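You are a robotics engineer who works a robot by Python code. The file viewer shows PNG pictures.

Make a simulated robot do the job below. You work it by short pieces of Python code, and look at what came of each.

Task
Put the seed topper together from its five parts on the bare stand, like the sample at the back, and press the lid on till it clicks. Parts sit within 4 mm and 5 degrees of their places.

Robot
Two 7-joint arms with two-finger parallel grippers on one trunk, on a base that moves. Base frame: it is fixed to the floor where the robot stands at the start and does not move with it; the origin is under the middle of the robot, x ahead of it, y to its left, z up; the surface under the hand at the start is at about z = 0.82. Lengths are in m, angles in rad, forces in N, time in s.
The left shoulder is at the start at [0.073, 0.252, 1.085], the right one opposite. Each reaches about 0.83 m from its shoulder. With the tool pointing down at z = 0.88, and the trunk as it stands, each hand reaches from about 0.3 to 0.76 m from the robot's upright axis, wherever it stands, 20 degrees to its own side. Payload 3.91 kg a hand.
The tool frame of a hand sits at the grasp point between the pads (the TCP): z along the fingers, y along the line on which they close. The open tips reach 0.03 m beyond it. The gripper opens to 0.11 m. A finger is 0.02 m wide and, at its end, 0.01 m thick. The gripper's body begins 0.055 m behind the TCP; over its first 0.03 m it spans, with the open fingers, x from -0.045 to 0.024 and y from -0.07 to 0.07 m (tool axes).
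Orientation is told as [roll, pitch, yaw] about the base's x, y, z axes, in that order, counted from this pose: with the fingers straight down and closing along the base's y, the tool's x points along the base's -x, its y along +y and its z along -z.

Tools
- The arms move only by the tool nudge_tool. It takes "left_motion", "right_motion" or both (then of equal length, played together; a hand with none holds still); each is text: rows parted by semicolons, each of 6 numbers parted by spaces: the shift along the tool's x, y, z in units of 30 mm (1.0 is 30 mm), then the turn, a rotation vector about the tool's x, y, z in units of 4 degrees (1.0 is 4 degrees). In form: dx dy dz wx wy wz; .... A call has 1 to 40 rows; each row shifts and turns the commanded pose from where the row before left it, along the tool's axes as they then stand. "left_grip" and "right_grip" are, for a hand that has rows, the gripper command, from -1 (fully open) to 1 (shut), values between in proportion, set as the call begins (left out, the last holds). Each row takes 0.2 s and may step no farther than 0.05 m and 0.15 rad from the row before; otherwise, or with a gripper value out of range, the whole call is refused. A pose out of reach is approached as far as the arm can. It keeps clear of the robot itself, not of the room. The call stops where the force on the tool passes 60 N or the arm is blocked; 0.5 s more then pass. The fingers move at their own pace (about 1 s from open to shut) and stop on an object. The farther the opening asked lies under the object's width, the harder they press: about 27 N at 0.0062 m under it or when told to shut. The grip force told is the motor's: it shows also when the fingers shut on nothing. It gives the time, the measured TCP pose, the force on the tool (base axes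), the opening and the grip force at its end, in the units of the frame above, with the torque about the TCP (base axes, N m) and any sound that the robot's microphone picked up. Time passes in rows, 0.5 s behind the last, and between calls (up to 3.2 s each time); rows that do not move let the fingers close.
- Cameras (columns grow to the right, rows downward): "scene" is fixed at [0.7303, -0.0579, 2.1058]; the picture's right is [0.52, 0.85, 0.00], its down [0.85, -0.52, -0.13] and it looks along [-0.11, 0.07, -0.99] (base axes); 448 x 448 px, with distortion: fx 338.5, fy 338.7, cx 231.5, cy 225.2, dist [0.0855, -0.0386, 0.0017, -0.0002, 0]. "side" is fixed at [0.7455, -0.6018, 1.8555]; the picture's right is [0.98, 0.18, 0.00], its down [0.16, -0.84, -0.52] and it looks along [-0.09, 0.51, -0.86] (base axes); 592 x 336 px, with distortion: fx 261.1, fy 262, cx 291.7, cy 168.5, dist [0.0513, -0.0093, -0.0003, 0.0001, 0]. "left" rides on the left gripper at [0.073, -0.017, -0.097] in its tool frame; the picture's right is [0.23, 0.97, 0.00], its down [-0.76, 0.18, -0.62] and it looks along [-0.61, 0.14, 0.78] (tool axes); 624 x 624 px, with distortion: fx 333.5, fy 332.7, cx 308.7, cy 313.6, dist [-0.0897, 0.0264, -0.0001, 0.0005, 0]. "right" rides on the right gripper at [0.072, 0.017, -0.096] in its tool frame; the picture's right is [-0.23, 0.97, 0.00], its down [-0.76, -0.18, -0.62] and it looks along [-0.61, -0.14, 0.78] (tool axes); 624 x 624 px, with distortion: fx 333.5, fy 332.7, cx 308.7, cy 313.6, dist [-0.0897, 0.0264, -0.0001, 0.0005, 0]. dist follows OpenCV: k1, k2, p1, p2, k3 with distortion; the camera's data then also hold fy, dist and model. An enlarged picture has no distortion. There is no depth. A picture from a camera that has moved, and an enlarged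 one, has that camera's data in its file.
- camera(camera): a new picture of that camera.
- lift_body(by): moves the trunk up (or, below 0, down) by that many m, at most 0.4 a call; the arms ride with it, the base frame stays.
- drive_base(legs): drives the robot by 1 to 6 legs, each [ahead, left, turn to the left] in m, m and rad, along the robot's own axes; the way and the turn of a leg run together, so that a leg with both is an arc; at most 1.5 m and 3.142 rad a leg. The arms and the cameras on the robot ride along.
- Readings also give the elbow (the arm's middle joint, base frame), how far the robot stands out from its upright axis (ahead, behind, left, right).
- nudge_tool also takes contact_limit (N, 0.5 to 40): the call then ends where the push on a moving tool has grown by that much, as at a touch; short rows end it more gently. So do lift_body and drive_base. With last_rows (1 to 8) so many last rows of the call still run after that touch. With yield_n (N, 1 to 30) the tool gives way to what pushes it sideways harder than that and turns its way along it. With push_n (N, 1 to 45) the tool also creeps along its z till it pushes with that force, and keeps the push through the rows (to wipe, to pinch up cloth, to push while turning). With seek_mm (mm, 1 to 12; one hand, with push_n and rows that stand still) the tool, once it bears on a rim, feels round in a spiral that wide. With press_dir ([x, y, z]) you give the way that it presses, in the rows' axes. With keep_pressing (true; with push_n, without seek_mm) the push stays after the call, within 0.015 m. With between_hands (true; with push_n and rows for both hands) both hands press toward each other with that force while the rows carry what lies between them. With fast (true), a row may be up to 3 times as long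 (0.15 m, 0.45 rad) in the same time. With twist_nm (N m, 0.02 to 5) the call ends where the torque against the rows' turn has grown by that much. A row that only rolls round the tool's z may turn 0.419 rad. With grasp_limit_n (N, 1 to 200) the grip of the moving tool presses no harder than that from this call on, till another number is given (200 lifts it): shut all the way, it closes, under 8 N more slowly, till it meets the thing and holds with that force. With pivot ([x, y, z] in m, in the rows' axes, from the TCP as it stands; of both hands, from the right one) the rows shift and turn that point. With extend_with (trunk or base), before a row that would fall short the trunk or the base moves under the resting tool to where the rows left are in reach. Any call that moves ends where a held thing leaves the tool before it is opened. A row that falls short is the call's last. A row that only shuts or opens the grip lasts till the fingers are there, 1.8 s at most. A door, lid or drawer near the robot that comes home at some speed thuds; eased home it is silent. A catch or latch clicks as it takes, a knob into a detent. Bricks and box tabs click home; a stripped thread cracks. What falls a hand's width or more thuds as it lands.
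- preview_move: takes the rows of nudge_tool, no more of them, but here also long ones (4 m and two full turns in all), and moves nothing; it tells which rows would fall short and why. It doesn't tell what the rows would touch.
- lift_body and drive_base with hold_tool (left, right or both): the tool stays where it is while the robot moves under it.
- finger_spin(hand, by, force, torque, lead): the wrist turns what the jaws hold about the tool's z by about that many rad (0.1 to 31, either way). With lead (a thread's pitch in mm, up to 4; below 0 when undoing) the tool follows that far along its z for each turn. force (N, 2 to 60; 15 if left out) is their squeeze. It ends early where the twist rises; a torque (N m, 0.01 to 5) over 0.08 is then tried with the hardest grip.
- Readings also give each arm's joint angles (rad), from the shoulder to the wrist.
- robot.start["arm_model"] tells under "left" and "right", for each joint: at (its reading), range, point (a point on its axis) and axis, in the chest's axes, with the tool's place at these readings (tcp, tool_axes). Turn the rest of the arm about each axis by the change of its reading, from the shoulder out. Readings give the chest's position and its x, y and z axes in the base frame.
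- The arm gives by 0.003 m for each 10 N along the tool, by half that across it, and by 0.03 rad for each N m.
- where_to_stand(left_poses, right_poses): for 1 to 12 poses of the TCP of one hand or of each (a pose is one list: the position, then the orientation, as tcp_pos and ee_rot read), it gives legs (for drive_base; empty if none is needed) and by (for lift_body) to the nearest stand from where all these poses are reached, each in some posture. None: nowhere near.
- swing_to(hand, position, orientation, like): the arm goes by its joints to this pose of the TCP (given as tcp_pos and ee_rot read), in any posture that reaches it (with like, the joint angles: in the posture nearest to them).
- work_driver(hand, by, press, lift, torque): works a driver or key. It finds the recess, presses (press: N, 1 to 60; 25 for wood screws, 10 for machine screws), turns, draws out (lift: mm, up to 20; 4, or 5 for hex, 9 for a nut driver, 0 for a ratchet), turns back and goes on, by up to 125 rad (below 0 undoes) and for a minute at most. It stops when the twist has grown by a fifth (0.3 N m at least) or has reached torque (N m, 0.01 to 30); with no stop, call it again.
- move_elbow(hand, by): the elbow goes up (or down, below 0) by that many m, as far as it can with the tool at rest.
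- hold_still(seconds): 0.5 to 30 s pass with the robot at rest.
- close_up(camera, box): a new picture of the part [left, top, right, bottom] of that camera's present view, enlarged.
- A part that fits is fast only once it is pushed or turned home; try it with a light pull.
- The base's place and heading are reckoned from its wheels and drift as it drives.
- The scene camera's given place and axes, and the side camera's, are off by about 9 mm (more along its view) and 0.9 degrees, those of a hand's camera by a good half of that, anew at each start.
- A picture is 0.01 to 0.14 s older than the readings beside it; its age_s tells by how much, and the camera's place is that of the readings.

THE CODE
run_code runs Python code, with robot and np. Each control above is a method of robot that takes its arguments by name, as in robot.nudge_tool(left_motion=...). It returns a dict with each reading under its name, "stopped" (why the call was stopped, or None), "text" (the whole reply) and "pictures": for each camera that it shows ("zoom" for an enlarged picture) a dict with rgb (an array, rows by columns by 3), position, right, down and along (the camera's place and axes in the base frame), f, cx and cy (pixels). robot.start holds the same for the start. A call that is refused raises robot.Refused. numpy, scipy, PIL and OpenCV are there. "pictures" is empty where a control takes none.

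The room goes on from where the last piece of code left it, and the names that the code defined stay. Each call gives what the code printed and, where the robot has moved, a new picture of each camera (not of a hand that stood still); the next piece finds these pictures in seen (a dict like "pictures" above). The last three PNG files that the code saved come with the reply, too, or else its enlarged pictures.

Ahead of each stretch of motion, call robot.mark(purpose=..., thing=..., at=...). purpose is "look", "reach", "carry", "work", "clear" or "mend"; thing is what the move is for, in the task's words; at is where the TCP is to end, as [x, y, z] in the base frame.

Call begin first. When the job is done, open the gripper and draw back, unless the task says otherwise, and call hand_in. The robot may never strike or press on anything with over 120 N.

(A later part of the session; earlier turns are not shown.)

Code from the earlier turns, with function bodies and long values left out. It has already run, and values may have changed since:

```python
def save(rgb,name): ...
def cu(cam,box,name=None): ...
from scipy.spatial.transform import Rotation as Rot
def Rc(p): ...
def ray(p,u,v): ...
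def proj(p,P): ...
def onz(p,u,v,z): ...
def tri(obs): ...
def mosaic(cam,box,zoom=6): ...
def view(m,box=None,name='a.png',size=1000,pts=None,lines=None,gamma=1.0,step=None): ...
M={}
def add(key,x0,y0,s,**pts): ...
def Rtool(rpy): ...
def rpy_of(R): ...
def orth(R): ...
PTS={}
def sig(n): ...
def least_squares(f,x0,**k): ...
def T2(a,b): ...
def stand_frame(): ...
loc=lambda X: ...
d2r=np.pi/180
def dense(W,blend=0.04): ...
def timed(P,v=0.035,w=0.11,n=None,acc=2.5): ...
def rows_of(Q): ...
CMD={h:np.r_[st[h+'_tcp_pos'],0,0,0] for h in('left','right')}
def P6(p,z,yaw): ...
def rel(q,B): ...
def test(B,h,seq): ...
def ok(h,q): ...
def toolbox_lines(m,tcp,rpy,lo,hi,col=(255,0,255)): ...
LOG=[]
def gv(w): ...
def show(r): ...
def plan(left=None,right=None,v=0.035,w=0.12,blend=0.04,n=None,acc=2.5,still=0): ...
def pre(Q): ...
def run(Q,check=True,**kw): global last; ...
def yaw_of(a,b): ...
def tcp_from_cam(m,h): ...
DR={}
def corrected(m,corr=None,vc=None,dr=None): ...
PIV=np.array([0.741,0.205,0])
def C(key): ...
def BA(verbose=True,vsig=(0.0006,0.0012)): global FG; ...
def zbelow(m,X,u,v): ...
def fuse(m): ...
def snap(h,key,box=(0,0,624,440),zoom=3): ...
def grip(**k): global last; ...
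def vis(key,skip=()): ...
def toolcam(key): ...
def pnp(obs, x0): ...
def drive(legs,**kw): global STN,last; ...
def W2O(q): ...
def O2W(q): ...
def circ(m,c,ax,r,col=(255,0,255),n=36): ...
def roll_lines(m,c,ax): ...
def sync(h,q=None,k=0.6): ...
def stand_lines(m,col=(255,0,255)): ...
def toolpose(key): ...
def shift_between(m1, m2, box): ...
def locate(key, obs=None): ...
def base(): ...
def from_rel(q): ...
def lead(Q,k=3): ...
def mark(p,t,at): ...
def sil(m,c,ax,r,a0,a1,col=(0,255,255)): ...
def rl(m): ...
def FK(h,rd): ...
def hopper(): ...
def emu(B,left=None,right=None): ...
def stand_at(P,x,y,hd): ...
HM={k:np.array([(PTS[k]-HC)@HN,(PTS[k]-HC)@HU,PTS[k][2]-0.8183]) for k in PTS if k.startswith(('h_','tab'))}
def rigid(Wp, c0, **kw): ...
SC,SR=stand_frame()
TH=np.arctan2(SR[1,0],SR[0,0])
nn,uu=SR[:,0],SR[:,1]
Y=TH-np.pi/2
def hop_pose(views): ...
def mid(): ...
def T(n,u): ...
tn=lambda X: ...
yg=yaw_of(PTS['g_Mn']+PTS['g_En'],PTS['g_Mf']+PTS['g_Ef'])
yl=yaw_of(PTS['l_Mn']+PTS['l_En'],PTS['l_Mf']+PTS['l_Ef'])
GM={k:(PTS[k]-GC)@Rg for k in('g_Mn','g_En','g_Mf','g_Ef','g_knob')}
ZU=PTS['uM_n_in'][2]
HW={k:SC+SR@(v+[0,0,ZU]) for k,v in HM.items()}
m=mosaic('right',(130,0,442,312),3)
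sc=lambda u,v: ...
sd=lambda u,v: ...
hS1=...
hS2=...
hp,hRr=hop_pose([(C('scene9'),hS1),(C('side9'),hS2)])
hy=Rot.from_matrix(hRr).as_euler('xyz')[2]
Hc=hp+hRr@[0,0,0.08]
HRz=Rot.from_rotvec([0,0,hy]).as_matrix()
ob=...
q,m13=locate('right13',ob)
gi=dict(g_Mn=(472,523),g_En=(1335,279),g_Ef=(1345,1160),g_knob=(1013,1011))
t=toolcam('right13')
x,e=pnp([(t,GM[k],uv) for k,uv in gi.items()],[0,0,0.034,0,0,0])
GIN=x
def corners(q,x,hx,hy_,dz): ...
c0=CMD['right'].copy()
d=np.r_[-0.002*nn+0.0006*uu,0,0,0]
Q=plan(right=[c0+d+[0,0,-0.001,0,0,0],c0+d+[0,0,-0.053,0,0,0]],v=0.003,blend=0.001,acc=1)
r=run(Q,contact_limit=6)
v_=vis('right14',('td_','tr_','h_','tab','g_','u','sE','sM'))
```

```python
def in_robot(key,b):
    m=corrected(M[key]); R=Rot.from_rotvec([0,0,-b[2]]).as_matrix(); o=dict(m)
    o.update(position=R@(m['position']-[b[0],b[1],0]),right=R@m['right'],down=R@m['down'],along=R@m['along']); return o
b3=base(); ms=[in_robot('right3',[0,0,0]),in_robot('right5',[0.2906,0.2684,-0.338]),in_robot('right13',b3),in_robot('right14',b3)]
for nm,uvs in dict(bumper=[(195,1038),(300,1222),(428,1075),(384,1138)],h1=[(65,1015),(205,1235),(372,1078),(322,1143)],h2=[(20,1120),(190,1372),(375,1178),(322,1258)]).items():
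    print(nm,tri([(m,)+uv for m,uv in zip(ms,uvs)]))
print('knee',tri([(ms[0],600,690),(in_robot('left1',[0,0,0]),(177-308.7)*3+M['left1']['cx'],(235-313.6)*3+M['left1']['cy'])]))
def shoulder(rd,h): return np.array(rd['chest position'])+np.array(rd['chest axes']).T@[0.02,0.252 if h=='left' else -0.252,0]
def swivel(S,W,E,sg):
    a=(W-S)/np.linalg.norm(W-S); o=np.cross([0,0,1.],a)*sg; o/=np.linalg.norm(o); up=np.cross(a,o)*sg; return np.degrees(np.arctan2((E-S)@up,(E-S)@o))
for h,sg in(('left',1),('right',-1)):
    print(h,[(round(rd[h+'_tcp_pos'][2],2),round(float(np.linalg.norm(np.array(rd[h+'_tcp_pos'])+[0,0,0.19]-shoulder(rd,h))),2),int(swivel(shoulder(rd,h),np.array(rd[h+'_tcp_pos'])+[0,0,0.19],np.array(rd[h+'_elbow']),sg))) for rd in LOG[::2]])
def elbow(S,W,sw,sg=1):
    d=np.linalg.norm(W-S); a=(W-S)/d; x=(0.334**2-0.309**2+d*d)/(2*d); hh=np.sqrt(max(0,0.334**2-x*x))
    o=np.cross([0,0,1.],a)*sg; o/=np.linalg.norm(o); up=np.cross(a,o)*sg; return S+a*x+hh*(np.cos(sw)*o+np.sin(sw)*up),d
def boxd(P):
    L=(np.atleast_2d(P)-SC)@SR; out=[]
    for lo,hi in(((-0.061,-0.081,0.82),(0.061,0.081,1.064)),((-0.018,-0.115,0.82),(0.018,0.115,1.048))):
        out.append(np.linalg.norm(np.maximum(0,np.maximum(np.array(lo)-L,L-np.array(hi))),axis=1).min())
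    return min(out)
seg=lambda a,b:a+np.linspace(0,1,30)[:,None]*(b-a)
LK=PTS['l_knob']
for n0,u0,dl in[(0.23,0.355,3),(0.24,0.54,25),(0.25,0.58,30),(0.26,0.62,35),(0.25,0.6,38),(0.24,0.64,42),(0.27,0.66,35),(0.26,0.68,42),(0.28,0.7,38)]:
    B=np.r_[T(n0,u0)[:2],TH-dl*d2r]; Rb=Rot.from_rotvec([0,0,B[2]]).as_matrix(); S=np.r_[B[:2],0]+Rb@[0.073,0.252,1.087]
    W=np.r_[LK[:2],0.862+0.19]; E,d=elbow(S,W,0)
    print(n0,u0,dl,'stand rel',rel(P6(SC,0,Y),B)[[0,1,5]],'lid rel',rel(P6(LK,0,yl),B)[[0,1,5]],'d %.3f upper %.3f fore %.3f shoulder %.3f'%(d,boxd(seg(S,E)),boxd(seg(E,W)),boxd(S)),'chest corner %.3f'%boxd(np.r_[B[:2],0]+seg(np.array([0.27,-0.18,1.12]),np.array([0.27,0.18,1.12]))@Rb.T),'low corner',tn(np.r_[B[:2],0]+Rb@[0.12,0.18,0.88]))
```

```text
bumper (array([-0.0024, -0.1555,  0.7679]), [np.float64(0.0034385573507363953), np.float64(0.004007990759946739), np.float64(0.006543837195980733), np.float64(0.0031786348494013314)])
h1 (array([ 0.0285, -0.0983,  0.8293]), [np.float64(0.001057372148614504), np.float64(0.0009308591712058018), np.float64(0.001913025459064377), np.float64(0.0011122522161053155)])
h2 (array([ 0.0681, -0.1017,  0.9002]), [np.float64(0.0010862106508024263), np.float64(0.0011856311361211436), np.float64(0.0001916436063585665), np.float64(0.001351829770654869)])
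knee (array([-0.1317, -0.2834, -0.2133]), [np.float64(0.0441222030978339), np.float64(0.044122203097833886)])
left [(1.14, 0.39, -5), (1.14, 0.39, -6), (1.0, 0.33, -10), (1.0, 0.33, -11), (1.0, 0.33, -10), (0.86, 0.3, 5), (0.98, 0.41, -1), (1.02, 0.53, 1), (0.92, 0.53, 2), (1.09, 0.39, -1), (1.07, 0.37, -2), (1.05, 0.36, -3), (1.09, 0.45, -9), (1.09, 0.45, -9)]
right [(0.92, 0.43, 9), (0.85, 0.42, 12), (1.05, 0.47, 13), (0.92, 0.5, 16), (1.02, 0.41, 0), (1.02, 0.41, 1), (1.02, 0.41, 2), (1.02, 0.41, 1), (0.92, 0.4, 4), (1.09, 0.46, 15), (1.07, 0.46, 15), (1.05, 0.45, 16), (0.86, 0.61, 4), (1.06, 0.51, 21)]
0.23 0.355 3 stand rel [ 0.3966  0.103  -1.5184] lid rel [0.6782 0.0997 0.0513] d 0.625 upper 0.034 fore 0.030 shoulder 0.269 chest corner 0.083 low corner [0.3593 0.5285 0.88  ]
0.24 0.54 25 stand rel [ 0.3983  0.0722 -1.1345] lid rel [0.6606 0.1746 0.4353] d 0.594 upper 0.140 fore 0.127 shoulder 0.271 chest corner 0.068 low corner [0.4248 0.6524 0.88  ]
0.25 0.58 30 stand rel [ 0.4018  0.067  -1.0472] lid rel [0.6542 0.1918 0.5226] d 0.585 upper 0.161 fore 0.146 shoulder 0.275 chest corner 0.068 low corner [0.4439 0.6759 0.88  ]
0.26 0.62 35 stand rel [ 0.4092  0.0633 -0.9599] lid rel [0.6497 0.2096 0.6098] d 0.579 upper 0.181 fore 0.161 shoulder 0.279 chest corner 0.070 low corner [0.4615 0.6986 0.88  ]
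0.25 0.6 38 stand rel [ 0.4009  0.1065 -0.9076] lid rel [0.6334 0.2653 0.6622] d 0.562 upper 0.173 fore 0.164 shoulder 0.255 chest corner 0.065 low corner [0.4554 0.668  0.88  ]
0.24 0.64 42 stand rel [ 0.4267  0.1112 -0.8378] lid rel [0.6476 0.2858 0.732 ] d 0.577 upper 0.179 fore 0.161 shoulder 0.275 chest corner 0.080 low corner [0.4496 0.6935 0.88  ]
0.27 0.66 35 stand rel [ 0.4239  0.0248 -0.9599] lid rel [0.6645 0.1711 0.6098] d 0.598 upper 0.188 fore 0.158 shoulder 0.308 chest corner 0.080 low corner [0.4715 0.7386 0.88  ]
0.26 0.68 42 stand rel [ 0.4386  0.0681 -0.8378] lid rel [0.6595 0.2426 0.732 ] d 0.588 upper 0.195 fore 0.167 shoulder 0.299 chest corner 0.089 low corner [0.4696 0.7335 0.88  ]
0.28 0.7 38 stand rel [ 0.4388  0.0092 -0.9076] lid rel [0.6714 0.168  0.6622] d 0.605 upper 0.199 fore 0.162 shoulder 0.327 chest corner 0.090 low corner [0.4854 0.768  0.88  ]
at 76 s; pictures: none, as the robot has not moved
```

```python
B4=np.r_[T(0.24,0.575)[:2],TH-30*d2r]
park=from_rel([0.42,-0.22,1.08,0,0,-np.pi/2+0.05]); c0=CMD['right'].copy()
c,s=np.cos(B4[2]),np.sin(B4[2]); pr=rel(park,base()); pw=np.array([B4[0]+c*pr[0]-s*pr[1],B4[1]+s*pr[0]+c*pr[1],pr[2],0,0,pr[5]+B4[2]])
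emu(B4,left=[P6(LK,0.95,yl),P6(LK,0.86,yl),P6(T(0.86,0.45),1.0,yl-0.3),P6(T(0.80,0.45),1.12,yl-0.8),P6(SC,1.12,Y),P6(SC,1.09,Y)],right=[pw]*6)
Q=lead(plan(right=[P6(c0,1.122,c0[5]),P6(c0[:3]-0.14*uu,1.122,c0[5]),park],blend=[0,0.025,0.05,0]))
mark('clear','yellow grate',park)
r=run(Q,right_grip=gv(0.036))
M['scene10']=mosaic('scene',[266,188,341,263]); view(M['scene10'],[0,60,450,390],'b.png',size=1350)
if r['stopped'] is None:
    lg=rel(W2O(P6(B4,0,B4[2])),base()); th=lg[5]; c,s=np.cos(-th/2),np.sin(-th/2); vv=(th/2)/np.sin(th/2)*np.array([c*lg[0]-s*lg[1],s*lg[0]+c*lg[1]]); print(lg,vv)
    mark('reach','blue lid',W2O(P6(LK,0.861,yl)))
    r=drive([[vv[0],vv[1],th]])
    snap('left','left15')
    v_=vis('left15',('td_','tr_','h_','tab','g_','u','sE','sM')); view(M['left15'],None,'a.png',size=max(M['left15']['rgb'].shape[:2]),pts=list(v_.values()),gamma=0.8); print({n:np.round(q,1).tolist() for n,q in v_.items()})
```

```text
every row is in reach
preview {'right': 17} every row is in reach
stopped: None t 80.5
left [0.8939, 0.4399, 1.0906] [-0.003, -0.002, -1.388] err [-0.5 -0.3  0.6] F [0.0, 0.1, 0.4] M [0.04, 0.02, 0.01] w 0.0516 g 0.1 q [2.51, 1.122, -1.497, 1.77, 1.848, -1.958, -0.297] el [0.7382, 0.6756, 1.1563]
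right [0.6355, -0.1042, 1.0811] [-0.002, -0.002, -1.903] err [ 0.8 -2.   1.1] F [-0.7, 0.0, 0.5] M [-0.01, -0.03, 0.01] w 0.0358 g 0.1 q [2.601, 0.873, -1.587, 2.002, -1.126, 1.765, -0.45] el [0.407, -0.2968, 1.1992]
{"right joints allow a turn about the tool's z of": [3.491, -2.618], 'trunk travel left (down, up)': [-0.351, 0.163], 'robot x, y, heading': [0.3263, 0.2579, -0.38], 'chest position': [0.3775, 0.2396, 1.0971]}
[ 0.0037  0.2209  0.      0.      0.     -0.4719] [-0.0485  0.2177]
stopped: None t 83.1
left [0.9986, 0.3666, 1.0902] [-0.002, -0.004, -1.853] err [-1.2 -6.7  0.2] F [0.2, 0.3, -0.3] M [-0.03, 0.01, -0.01] w 0.0516 g 0.0 q [2.51, 1.122, -1.497, 1.77, 1.848, -1.958, -0.297] el [0.9675, 0.6469, 1.1574]
right [0.5226, -0.0016, 1.0812] [0.0, 0.001, -2.367] err [-0.7 -8.   1.2] F [-0.5, 0.8, 0.1] M [-0.01, 0.01, -0.01] w 0.0358 g 0.1 q [2.602, 0.871, -1.587, 2.0, -1.126, 1.765, -0.449] el [0.2321, -0.0701, 1.1993]
{'trunk travel left (down, up)': [-0.351, 0.163], 'robot x, y, heading': [0.4105, 0.4669, -0.848], 'chest position': [0.4461, 0.4206, 1.0987]}
left15 pose [ 0.9982  0.3666  1.0907 -0.0026 -0.0038 -1.8529] cam-tcp [-1.4  0.2  1.8 -2.   0.7  0.2]
{'pl_Mn': [350.7, 1175.4], 'pl_Mf': [549.8, 1211.8], 'pl_Ef': [563.8, 716.4], 'pl_En': [262.1, 637.3], 'b_Mn': [364.6, 1174.1], 'b_Mf': [528.5, 1204.1], 'b_Ef': [531.9, 735.1], 'pinM': [213.9, 1291.9], 'pinE': [282.0, 972.8], 'spl_En': [843.0, 1251.0], 'l_En': [887.4, 951.1], 'l_Ef': [1212.7, 1029.1], 'l_Mn': [836.7, 1129.0], 'l_knob': [1016.7, 1115.2], 'l_Mf': [1120.5, 1187.4], 'cr_Mf': [64.2, 179.3], 'b_En': [288.8, 672.8], 'sb_En': [856.1, 1268.9], 'Hh_rim_Ef': [213.6, 1294.8], 'Hh_lM_no': [43.7, 1388.8], 'Hh_lM_ni': [35.6, 1374.1], 'Hh_lE_fi': [267.6, 1167.7], 'Hh_lE_fo': [261.3, 1144.4], 'Hh_fl_En': [60.8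, 873.0], 'Hh_fl_Ef': [336.0, 933.9], 'Hh_fl_Mn': [200.3, 1278.4], 'Hh_fl_Mf': [390.7, 1309.1], 'Hh_holeE': [297.5, 950.4], 'Hh_holeM': [227.4, 1269.6]}
at 83 s; pictures: scene, right, left, side, b.png, a.png
```

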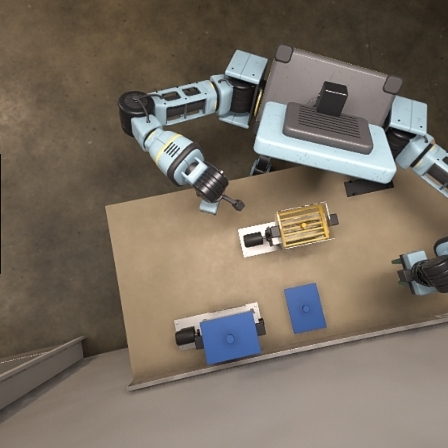

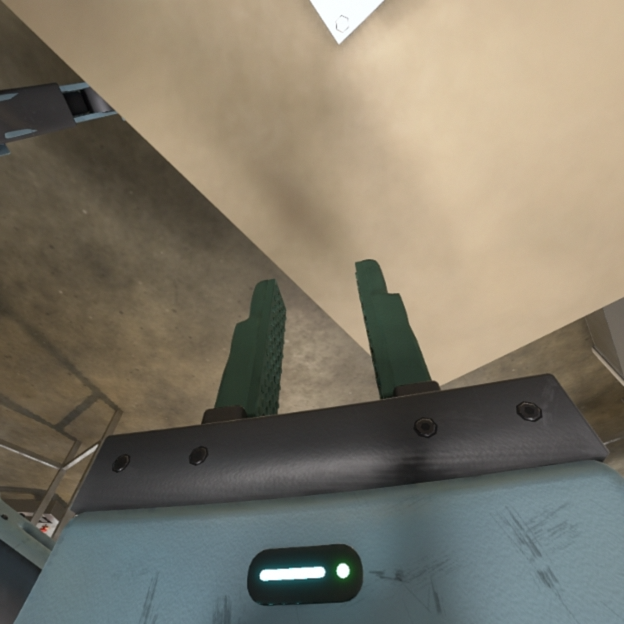

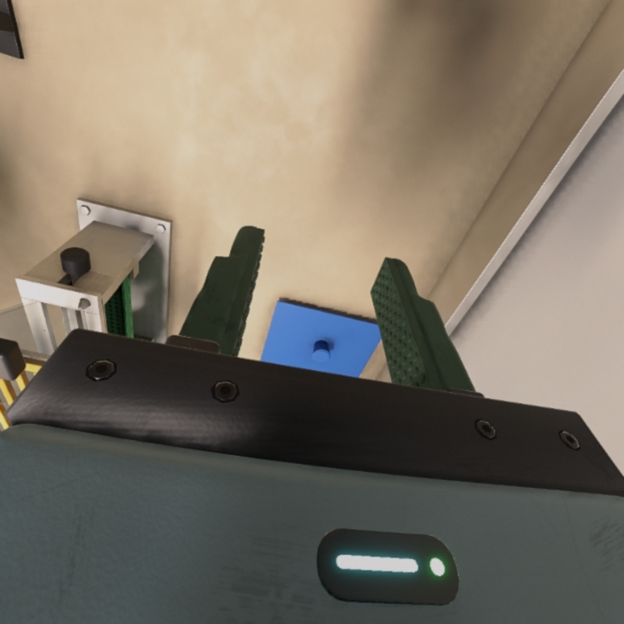

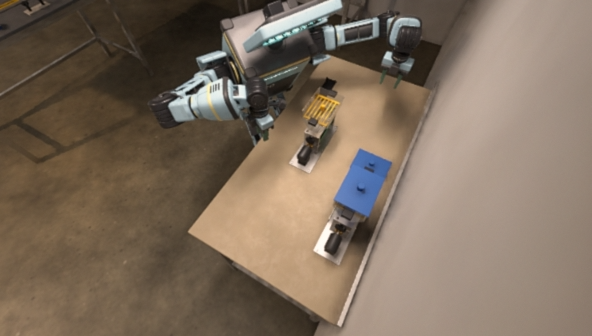

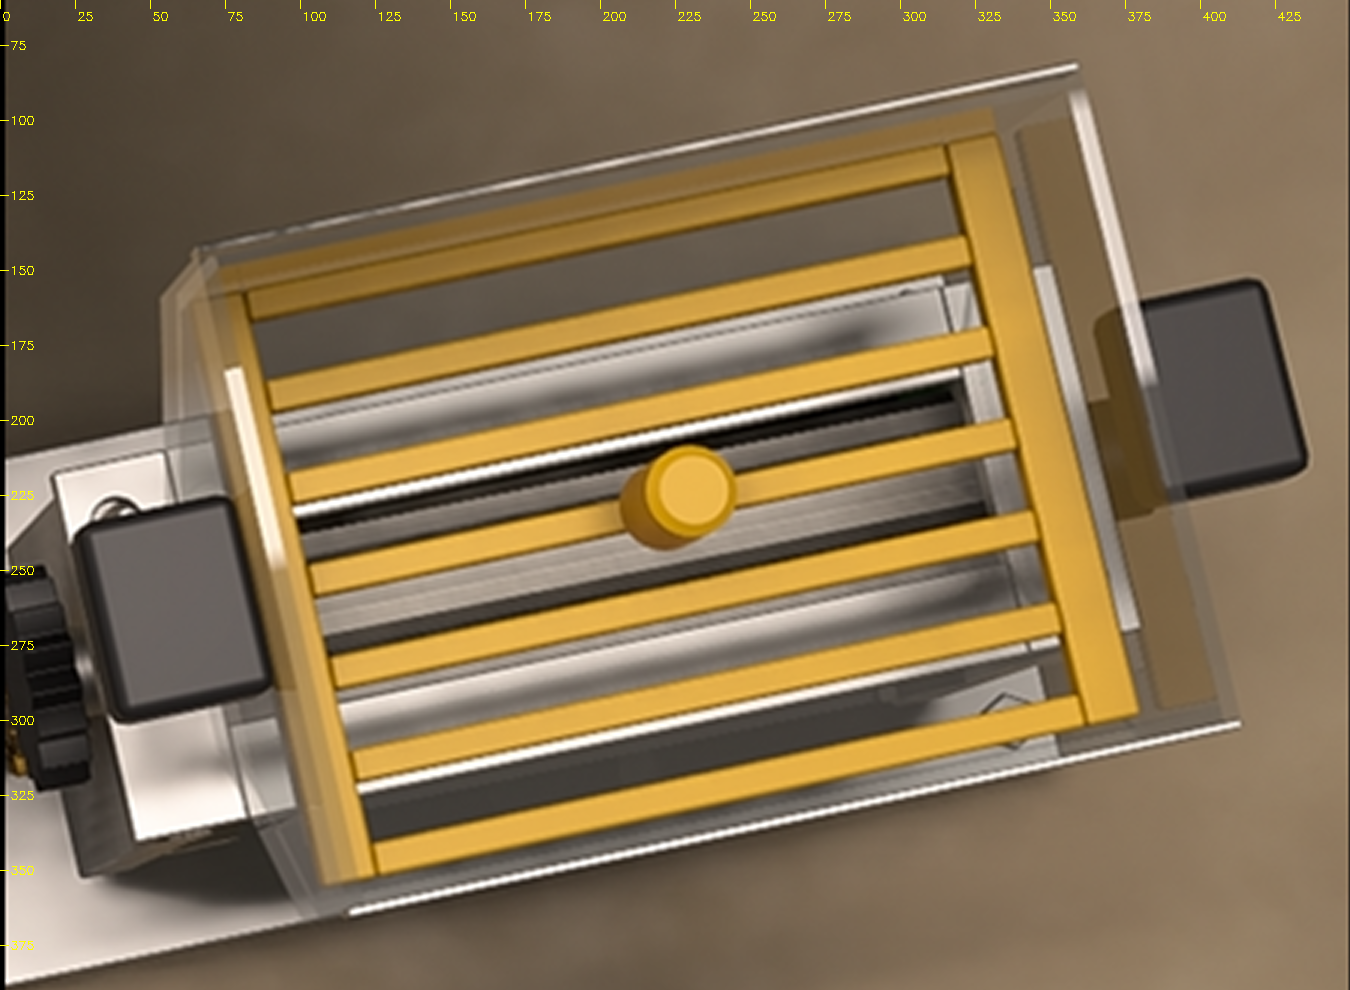

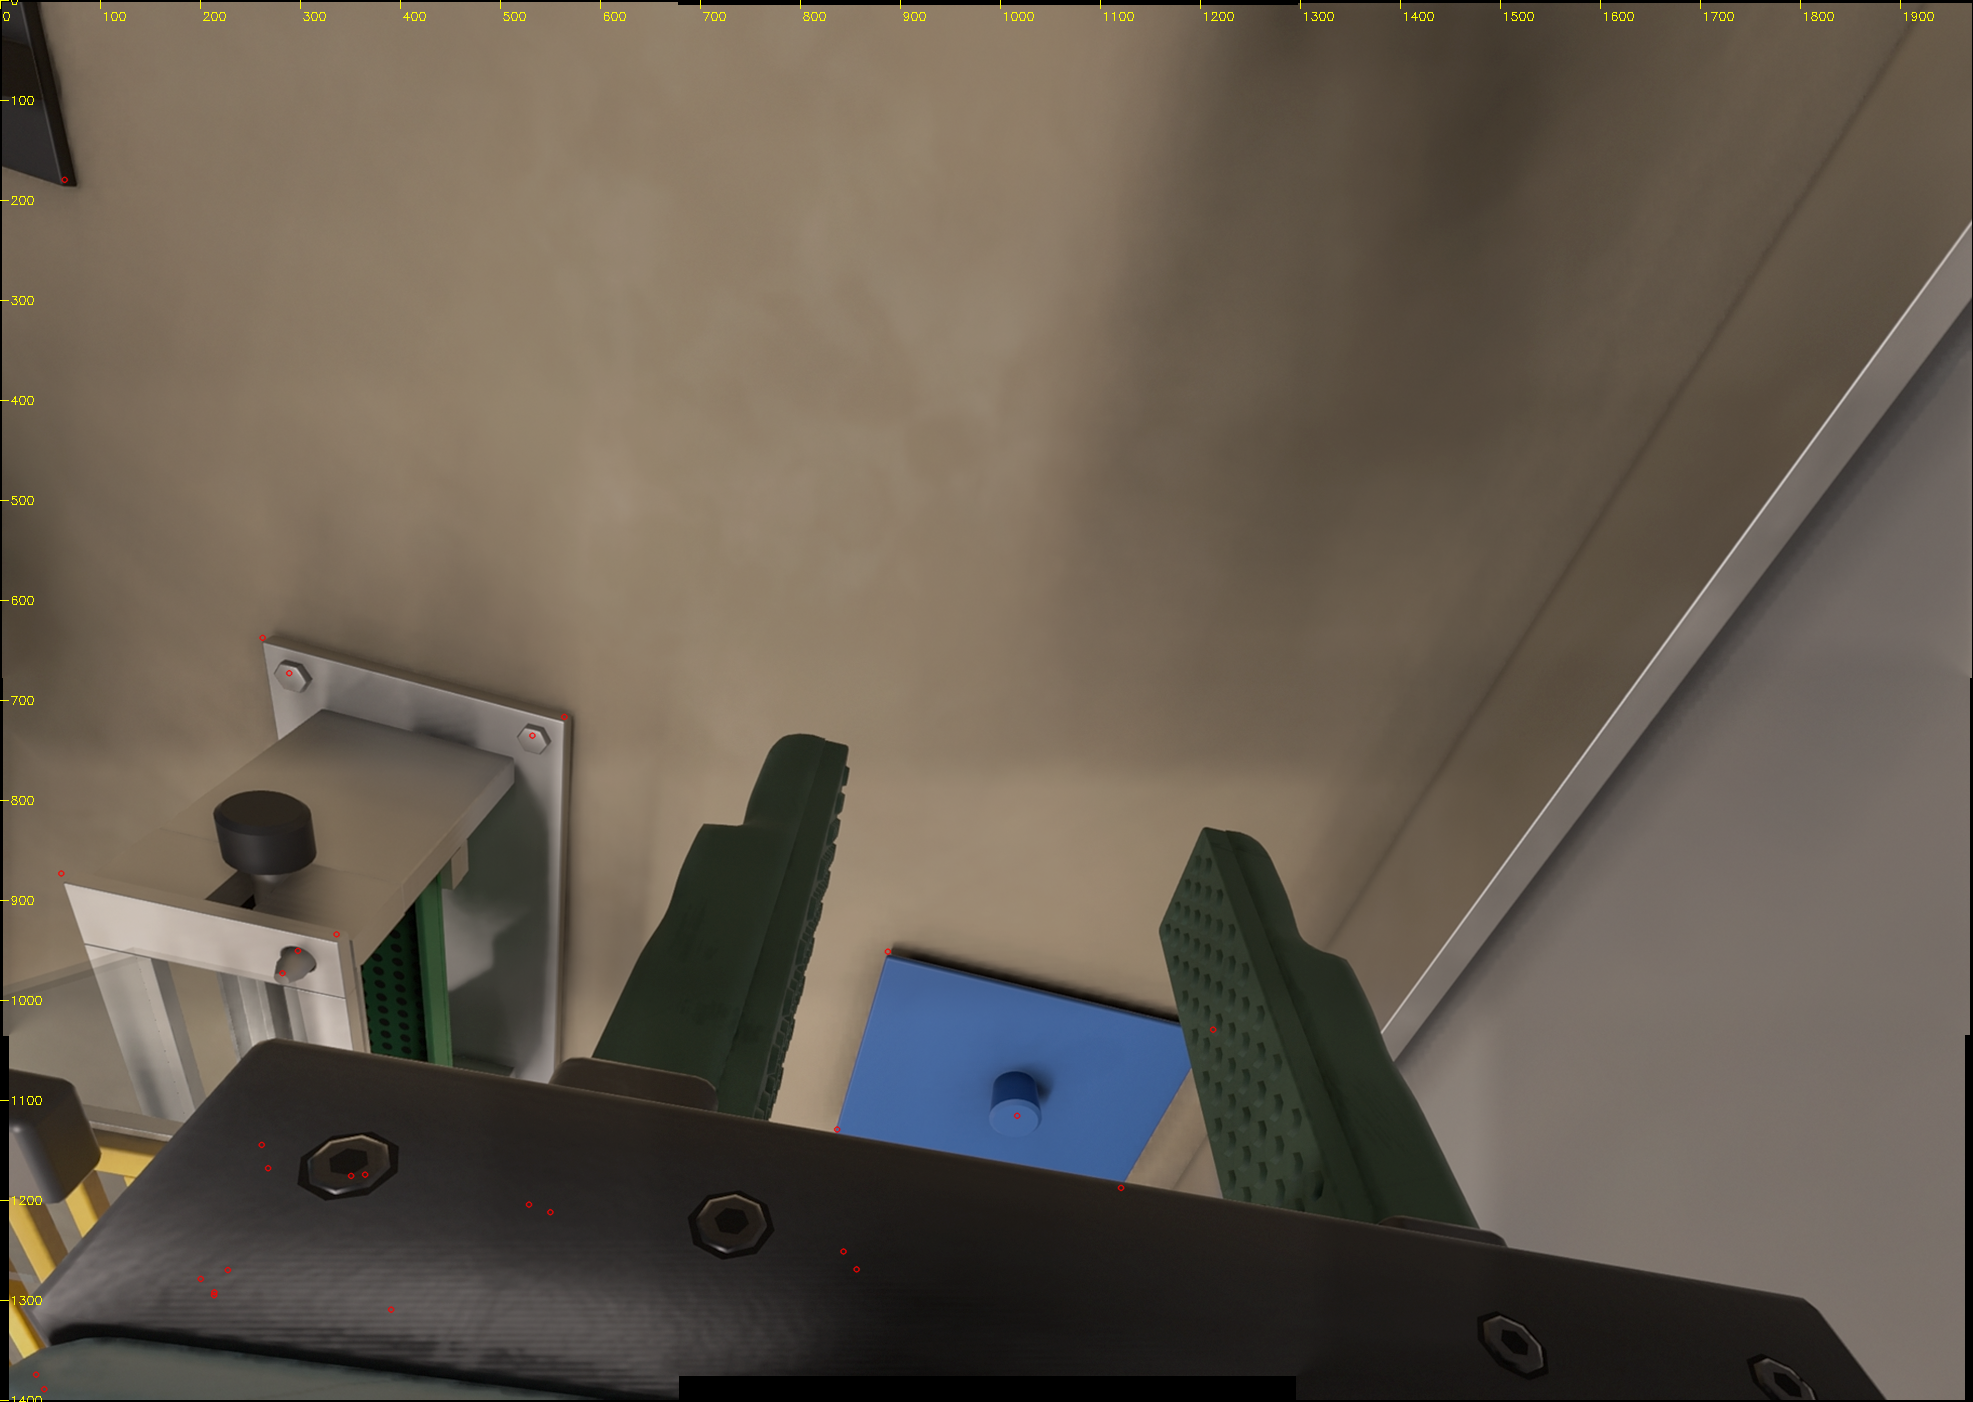

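```python
ob=dict(pl_En=(263,642),pl_Ef=(565,721),b_En=(290,678),b_Ef=(532.5,740),l_En=(887,955),l_knob=(1015.5,1118.5),cr_Mf=(62,185))
q,m15=locate('left15',ob); q0=M['left15']['q']
dth=DR[4][2]+0.7*(q[5]-q0[5]-DR[4][2]); Rz=Rot.from_rotvec([0,0,dth]).as_matrix(); t_=q[:3]-(PIV+Rz@(q0[:3]-PIV)); DR[4]=np.array([t_[0],t_[1],dth]); print(DR[4],t_)
sync('left',q0,1.0); sync('right',k=1.0)
LC=np.mean([PTS[k] for k in('l_Mn','l_En','l_Mf','l_Ef')],0); Rl=Rtool([0,0,yl]); LM={k:(PTS[k]-LC)@Rl for k in('l_Mn','l_En','l_Mf','l_Ef','l_knob')}; print(LC,LM)
g=W2O(P6(LK,0.8615,yl))
Q=plan(left=[g+[0,0,0.11,0,0,0],g+[0,0,0.055,0,0,0]],blend=0.05)
mark('reach','blue lid',g)
r=run(Q)
E=O2W(r['left_elbow']); Wr=O2W(r['left_tcp_pos'])+[0,0,0.19]; print('clearance of axes',boxd(seg(O2W(shoulder(r,'left')),E)),boxd(seg(E,Wr)))
snap('left','left16',box=(104,0,520,400))
v_=vis('left16',('td_','tr_','h_','tab','g_','u','sE','sM')); view(M['left16'],None,'a.png',size=max(M['left16']['rgb'].shape[:2]),pts=list(v_.values()),gamma=0.8); print({n:np.round(q,1).tolist() for n,q in v_.items()})
```

```text
locate rms 0.63 vs reading [-0.1  1.6 -1.2  0.6 -0.9 -0.1]
[ 0.0021  0.0022 -0.0063] [ 0.0021  0.0022 -0.0012]
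[0.9996 0.0959 0.8294] {'l_Mn': array([ 0.0804, -0.0608, -0.    ]), 'l_En': array([0.081 , 0.0608, 0.0001]), 'l_Mf': array([-0.0808, -0.0607, -0.    ]), 'l_Ef': array([-0.0806,  0.0607, -0.    ]), 'l_knob': array([ 0.0002,  0.0002, -0.0242])}
preview {'left': 17} every row is in reach
stopped: None t 86.9
left [1.0009, 0.0973, 0.9157] [0.001, 0.0, -0.33] err [ 2.8  1.7 -0.8] F [-0.6, -1.0, 0.1] M [0.0, -0.01, 0.0] w 0.0516 g 0.2 q [2.194, 0.368, -1.7, 0.962, 1.691, -1.539, 1.101] el [0.9286, 0.3957, 1.1116]
right [0.5249, -0.0004, 1.0804] [0.0, -0.001, -2.367] err [ 2.3  1.2 -0.8] F [0.2, -0.6, -0.2] M [0.0, -0.04, -0.03] w 0.0358 g 0.0 q [2.601, 0.871, -1.587, 2.002, -1.126, 1.765, -0.449] el [0.2338, -0.0695, 1.1992]
{"left joints allow a turn about the tool's z of": [4.014, -1.92], 'trunk travel left (down, up)': [-0.351, 0.163], 'robot x, y, heading': [0.4107, 0.4672, -0.848], 'chest position': [0.4468, 0.4227, 1.0972]}
clearance of axes 0.16009863220987589 0.14315589955155572
left16 pose [ 1.0008  0.0972  0.9159  0.0013 -0.0005 -0.3309] cam-tcp [-0.4 -0.5  0.6  0.8 -1.6 -2.9]
{'l_En': [1194.7, 274.6], 'l_Ef': [832.7, 1046.4], 'l_Mn': [388.5, 17.4], 'l_knob': [681.1, 738.5], 'l_Mf': [343.2, 954.8]}
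at 87 s; pictures: scene, left, side, a.png
```

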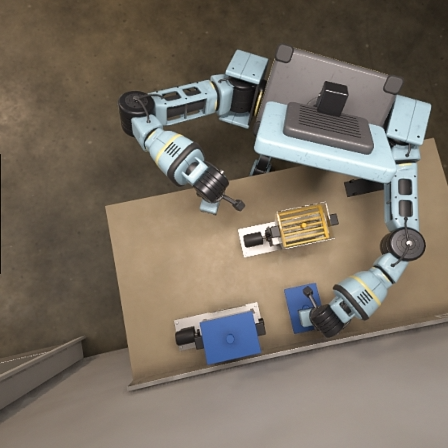

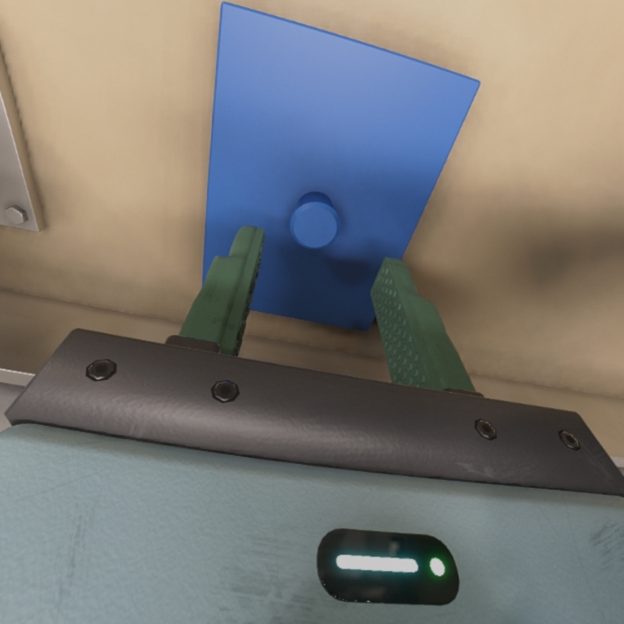

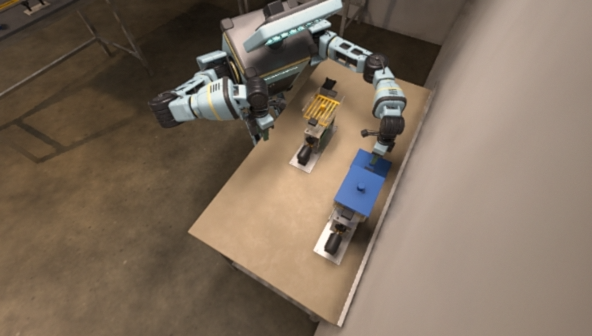

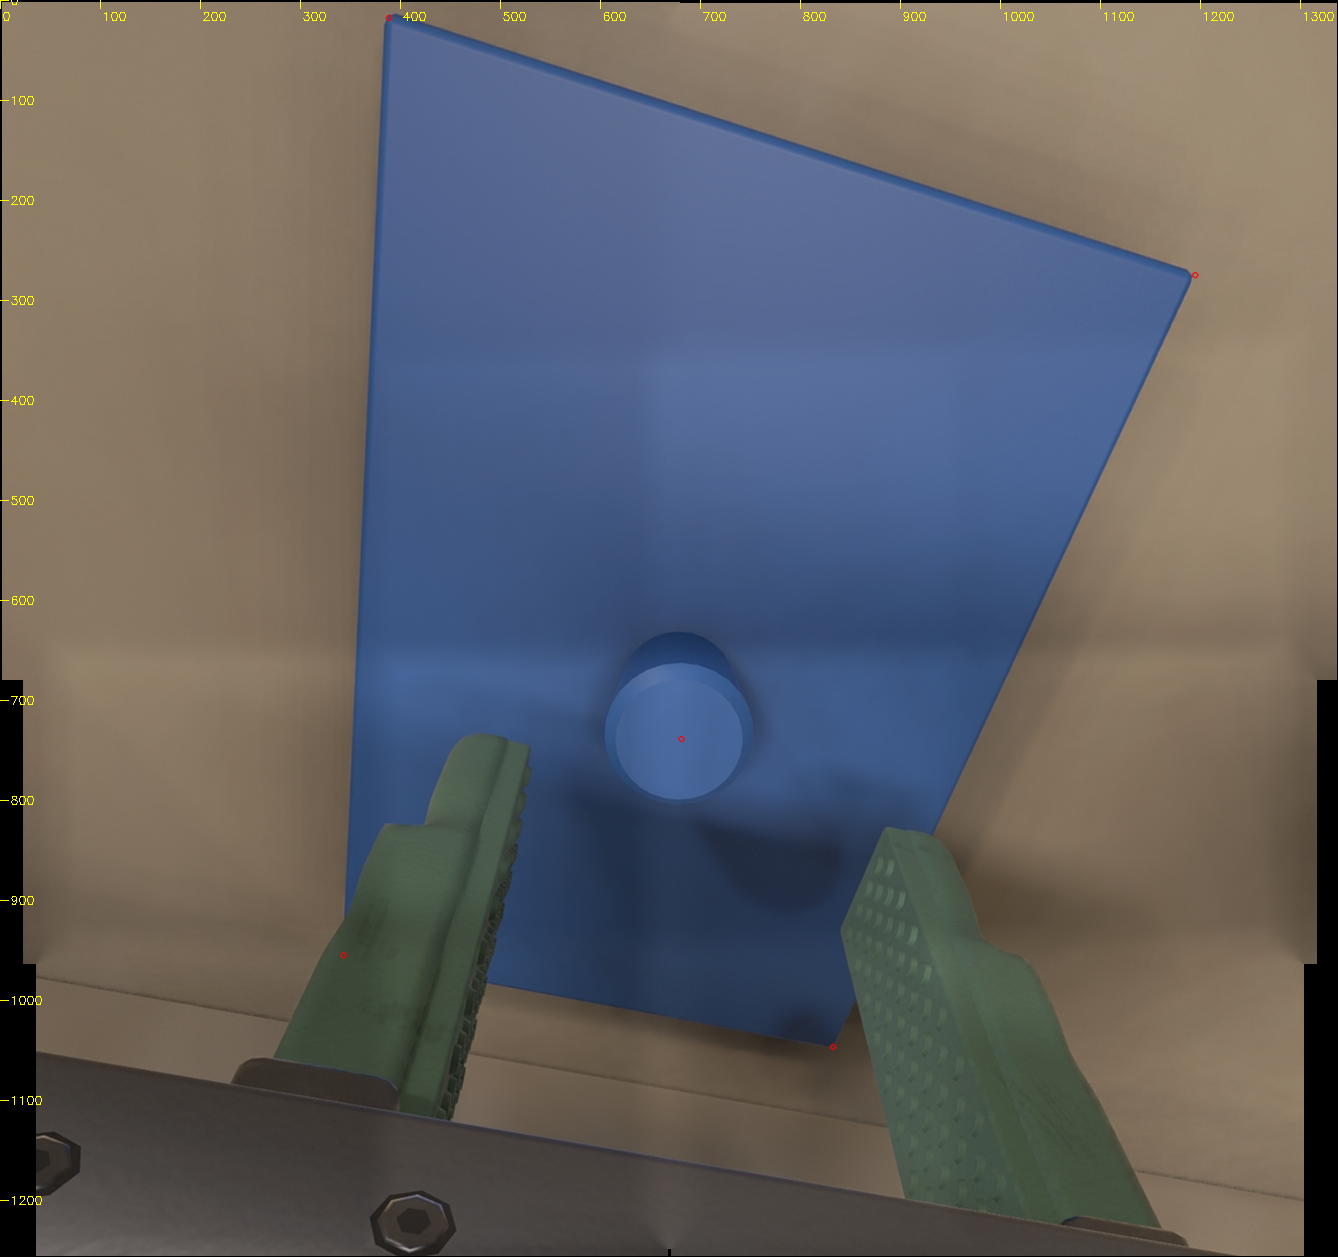

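```python
sync('left',M['left16']['q'],0.8)
g=W2O(P6(LK-0.0003*uu,0.862,yl))
r=run(plan(left=[g],v=0.018,acc=2))
if r['stopped'] is None and abs(r['left_wrist_force'][2])<5:
    r=grip(left=1)
    if 0.02<r['left_width']<0.03:
        c0=CMD['left'].copy(); mark('carry','blue lid',W2O(P6(SC,1.10,Y)))
        tg=SC-0.0006*nn-0.0006*uu
        Q=plan(left=[P6(c0,0.90,c0[5]),W2O(P6(T(0.845,0.43),1.127,yl-0.75)),W2O(P6(tg,1.127,Y)),W2O(P6(tg,1.115,Y))],blend=[0,0.025,0.05,0.011,0],v=0.03)
        r=run(Q)
        snap('left','left17')
        v_=vis('left17',('td_','tr_','h_','tab','g_','u','sE','sM','l_')); view(M['left17'],None,'a.png',size=max(M['left17']['rgb'].shape[:2]),pts=list(v_.values()),gamma=0.8); print({n:np.round(q,1).tolist() for n,q in v_.items()})
        M['scene11']=mosaic('scene',[266,188,341,263]); M['side11']=mosaic('side',[270,75,369,160])
        view(M['scene11'],[0,60,450,390],'b.png',size=1350); view(M['side11'],[150,0,480,450],'c.png',size=1350,gamma=0.8)
```

```text
preview {'left': 6} every row is in reach
stopped: None t 88.4
left [0.9976, 0.0958, 0.8633] [0.001, 0.0, -0.334] err [-0.4  0.5  1.3] F [0.0, 0.3, 0.7] M [-0.03, 0.0, -0.03] w 0.0516 g 0.1 q [2.105, 0.361, -1.702, 0.96, 1.644, -1.464, 1.108] el [0.9254, 0.3933, 1.0847]
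right [0.5248, -0.0004, 1.0804] [0.0, -0.001, -2.367] err [ 2.2  1.2 -0.8] F [-0.6, -1.4, 1.0] M [-0.03, -0.01, -0.01] w 0.0358 g 0.2 q [2.601, 0.871, -1.587, 2.002, -1.126, 1.765, -0.449] el [0.2338, -0.0695, 1.1992]
{"left joints allow a turn about the tool's z of": [4.014, -1.92], 'trunk travel left (down, up)': [-0.351, 0.163], 'robot x, y, heading': [0.4106, 0.4672, -0.848], 'chest position': [0.4467, 0.4227, 1.0972]}
stopped: None t 89.2
left [0.9977, 0.0958, 0.8634] [0.001, 0.0, -0.334] err [-0.3  0.5  1.4] F [1.0, -0.3, -0.1] M [-0.06, 0.04, 0.0] w 0.0245 g 26.8 q [2.105, 0.361, -1.702, 0.96, 1.642, -1.464, 1.108] el [0.9254, 0.3933, 1.0847]
right [0.5248, -0.0004, 1.0804] [0.0, -0.001, -2.367] err [ 2.2  1.2 -0.8] F [-0.3, -0.2, 1.0] M [0.0, 0.02, -0.02] w 0.0358 g 0.1 q [2.601, 0.871, -1.587, 2.002, -1.126, 1.765, -0.449] el [0.2338, -0.0695, 1.1992]
{"left joints allow a turn about the tool's z of": [4.014, -1.92], 'trunk travel left (down, up)': [-0.351, 0.163], 'robot x, y, heading': [0.4106, 0.4672, -0.848], 'chest position': [0.4467, 0.4227, 1.0972]}
preview {'left': 19} every row is in reach
stopped: None t 93.4
left [0.736, 0.2038, 1.1131] [-0.001, -0.001, -1.896] err [-1.1  0.9 -1.9] F [-0.2, -0.4, -0.6] M [-0.02, -0.01, 0.0] w 0.0245 g 27.6 q [2.559, 0.436, -1.428, 1.826, 2.061, -1.773, 0.421] el [0.9195, 0.4407, 1.23]
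right [0.5249, -0.0005, 1.0804] [0.0, -0.001, -2.367] err [ 2.3  1.1 -0.8] F [-0.1, 0.3, 0.4] M [-0.04, 0.0, -0.01] w 0.0358 g 0.1 q [2.602, 0.871, -1.587, 2.0, -1.124, 1.766, -0.449] el [0.2323, -0.0726, 1.1985]
{"left joints allow a turn about the tool's z of": [3.491, -2.793], 'trunk travel left (down, up)': [-0.351, 0.163], 'robot x, y, heading': [0.4107, 0.4672, -0.848], 'chest position': [0.4462, 0.4211, 1.0977]}
left17 pose [ 0.7354  0.2038  1.1134 -0.0005 -0.0008 -1.896 ] cam-tcp [-2.   0.   1.1  1.5  0.5 -0.1]
{'pl_Mn': [785.8, 906.9], 'pl_Mf': [1007.9, 952.7], 'pl_Ef': [1282.2, 115.7], 'b_Mn': [808.6, 900.3], 'b_Mf': [991.9, 938.0], 'b_Ef': [1239.4, 143.8], 'pinM': [856.0, 888.2], 'pinE': [1256.0, 181.0], 'sb_Mn': [1153.4, 1337.7], 'spl_Mn': [1133.8, 1337.8], 'spl_Mf': [1277.8, 1359.1], 'spl_En': [1341.9, 998.3], 'sb_Mf': [1271.5, 1355.5], 'b_En': [948.2, 46.9], 'sb_En': [1354.6, 1021.2], 'Hh_rim_Mn': [647.5, 1058.7], 'Hh_rim_En': [696.5, 12.8], 'Hh_rim_Mf': [1184.1, 1154.1], 'Hh_rim_Ef': [1642.7, 327.4], 'Hh_lM_no': [756.4, 937.5], 'Hh_lM_ni': [760.5, 905.9], 'Hh_lM_fo': [1108.3, 1007.7], 'Hh_lM_fi': [1120.2, 979.5], 'Hh_lE_ni': [850.2, 202.3], 'Hh_lE_no': [861.1, 124.4], 'Hh_lE_fi': [1381.1, 368.2], 'Hh_lE_fo': [1408.5, 301.7], 'Hh_fl_En': [961.5, 9.4], 'Hh_fl_Ef': [1318.4, 133.2], 'Hh_fl_Mn': [815.1, 887.6], 'Hh_fl_Mf': [1039.8, 934.6], 'Hh_holeE': [1243.1, 177.0], 'HtabM': [916.1, 1103.1], 'HtabE': [1226.2, 27.8], 'Hh_holeM': [857.6, 869.2]}
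at 93 s; pictures: scene, left, side, a.png, b.png, c.png
```

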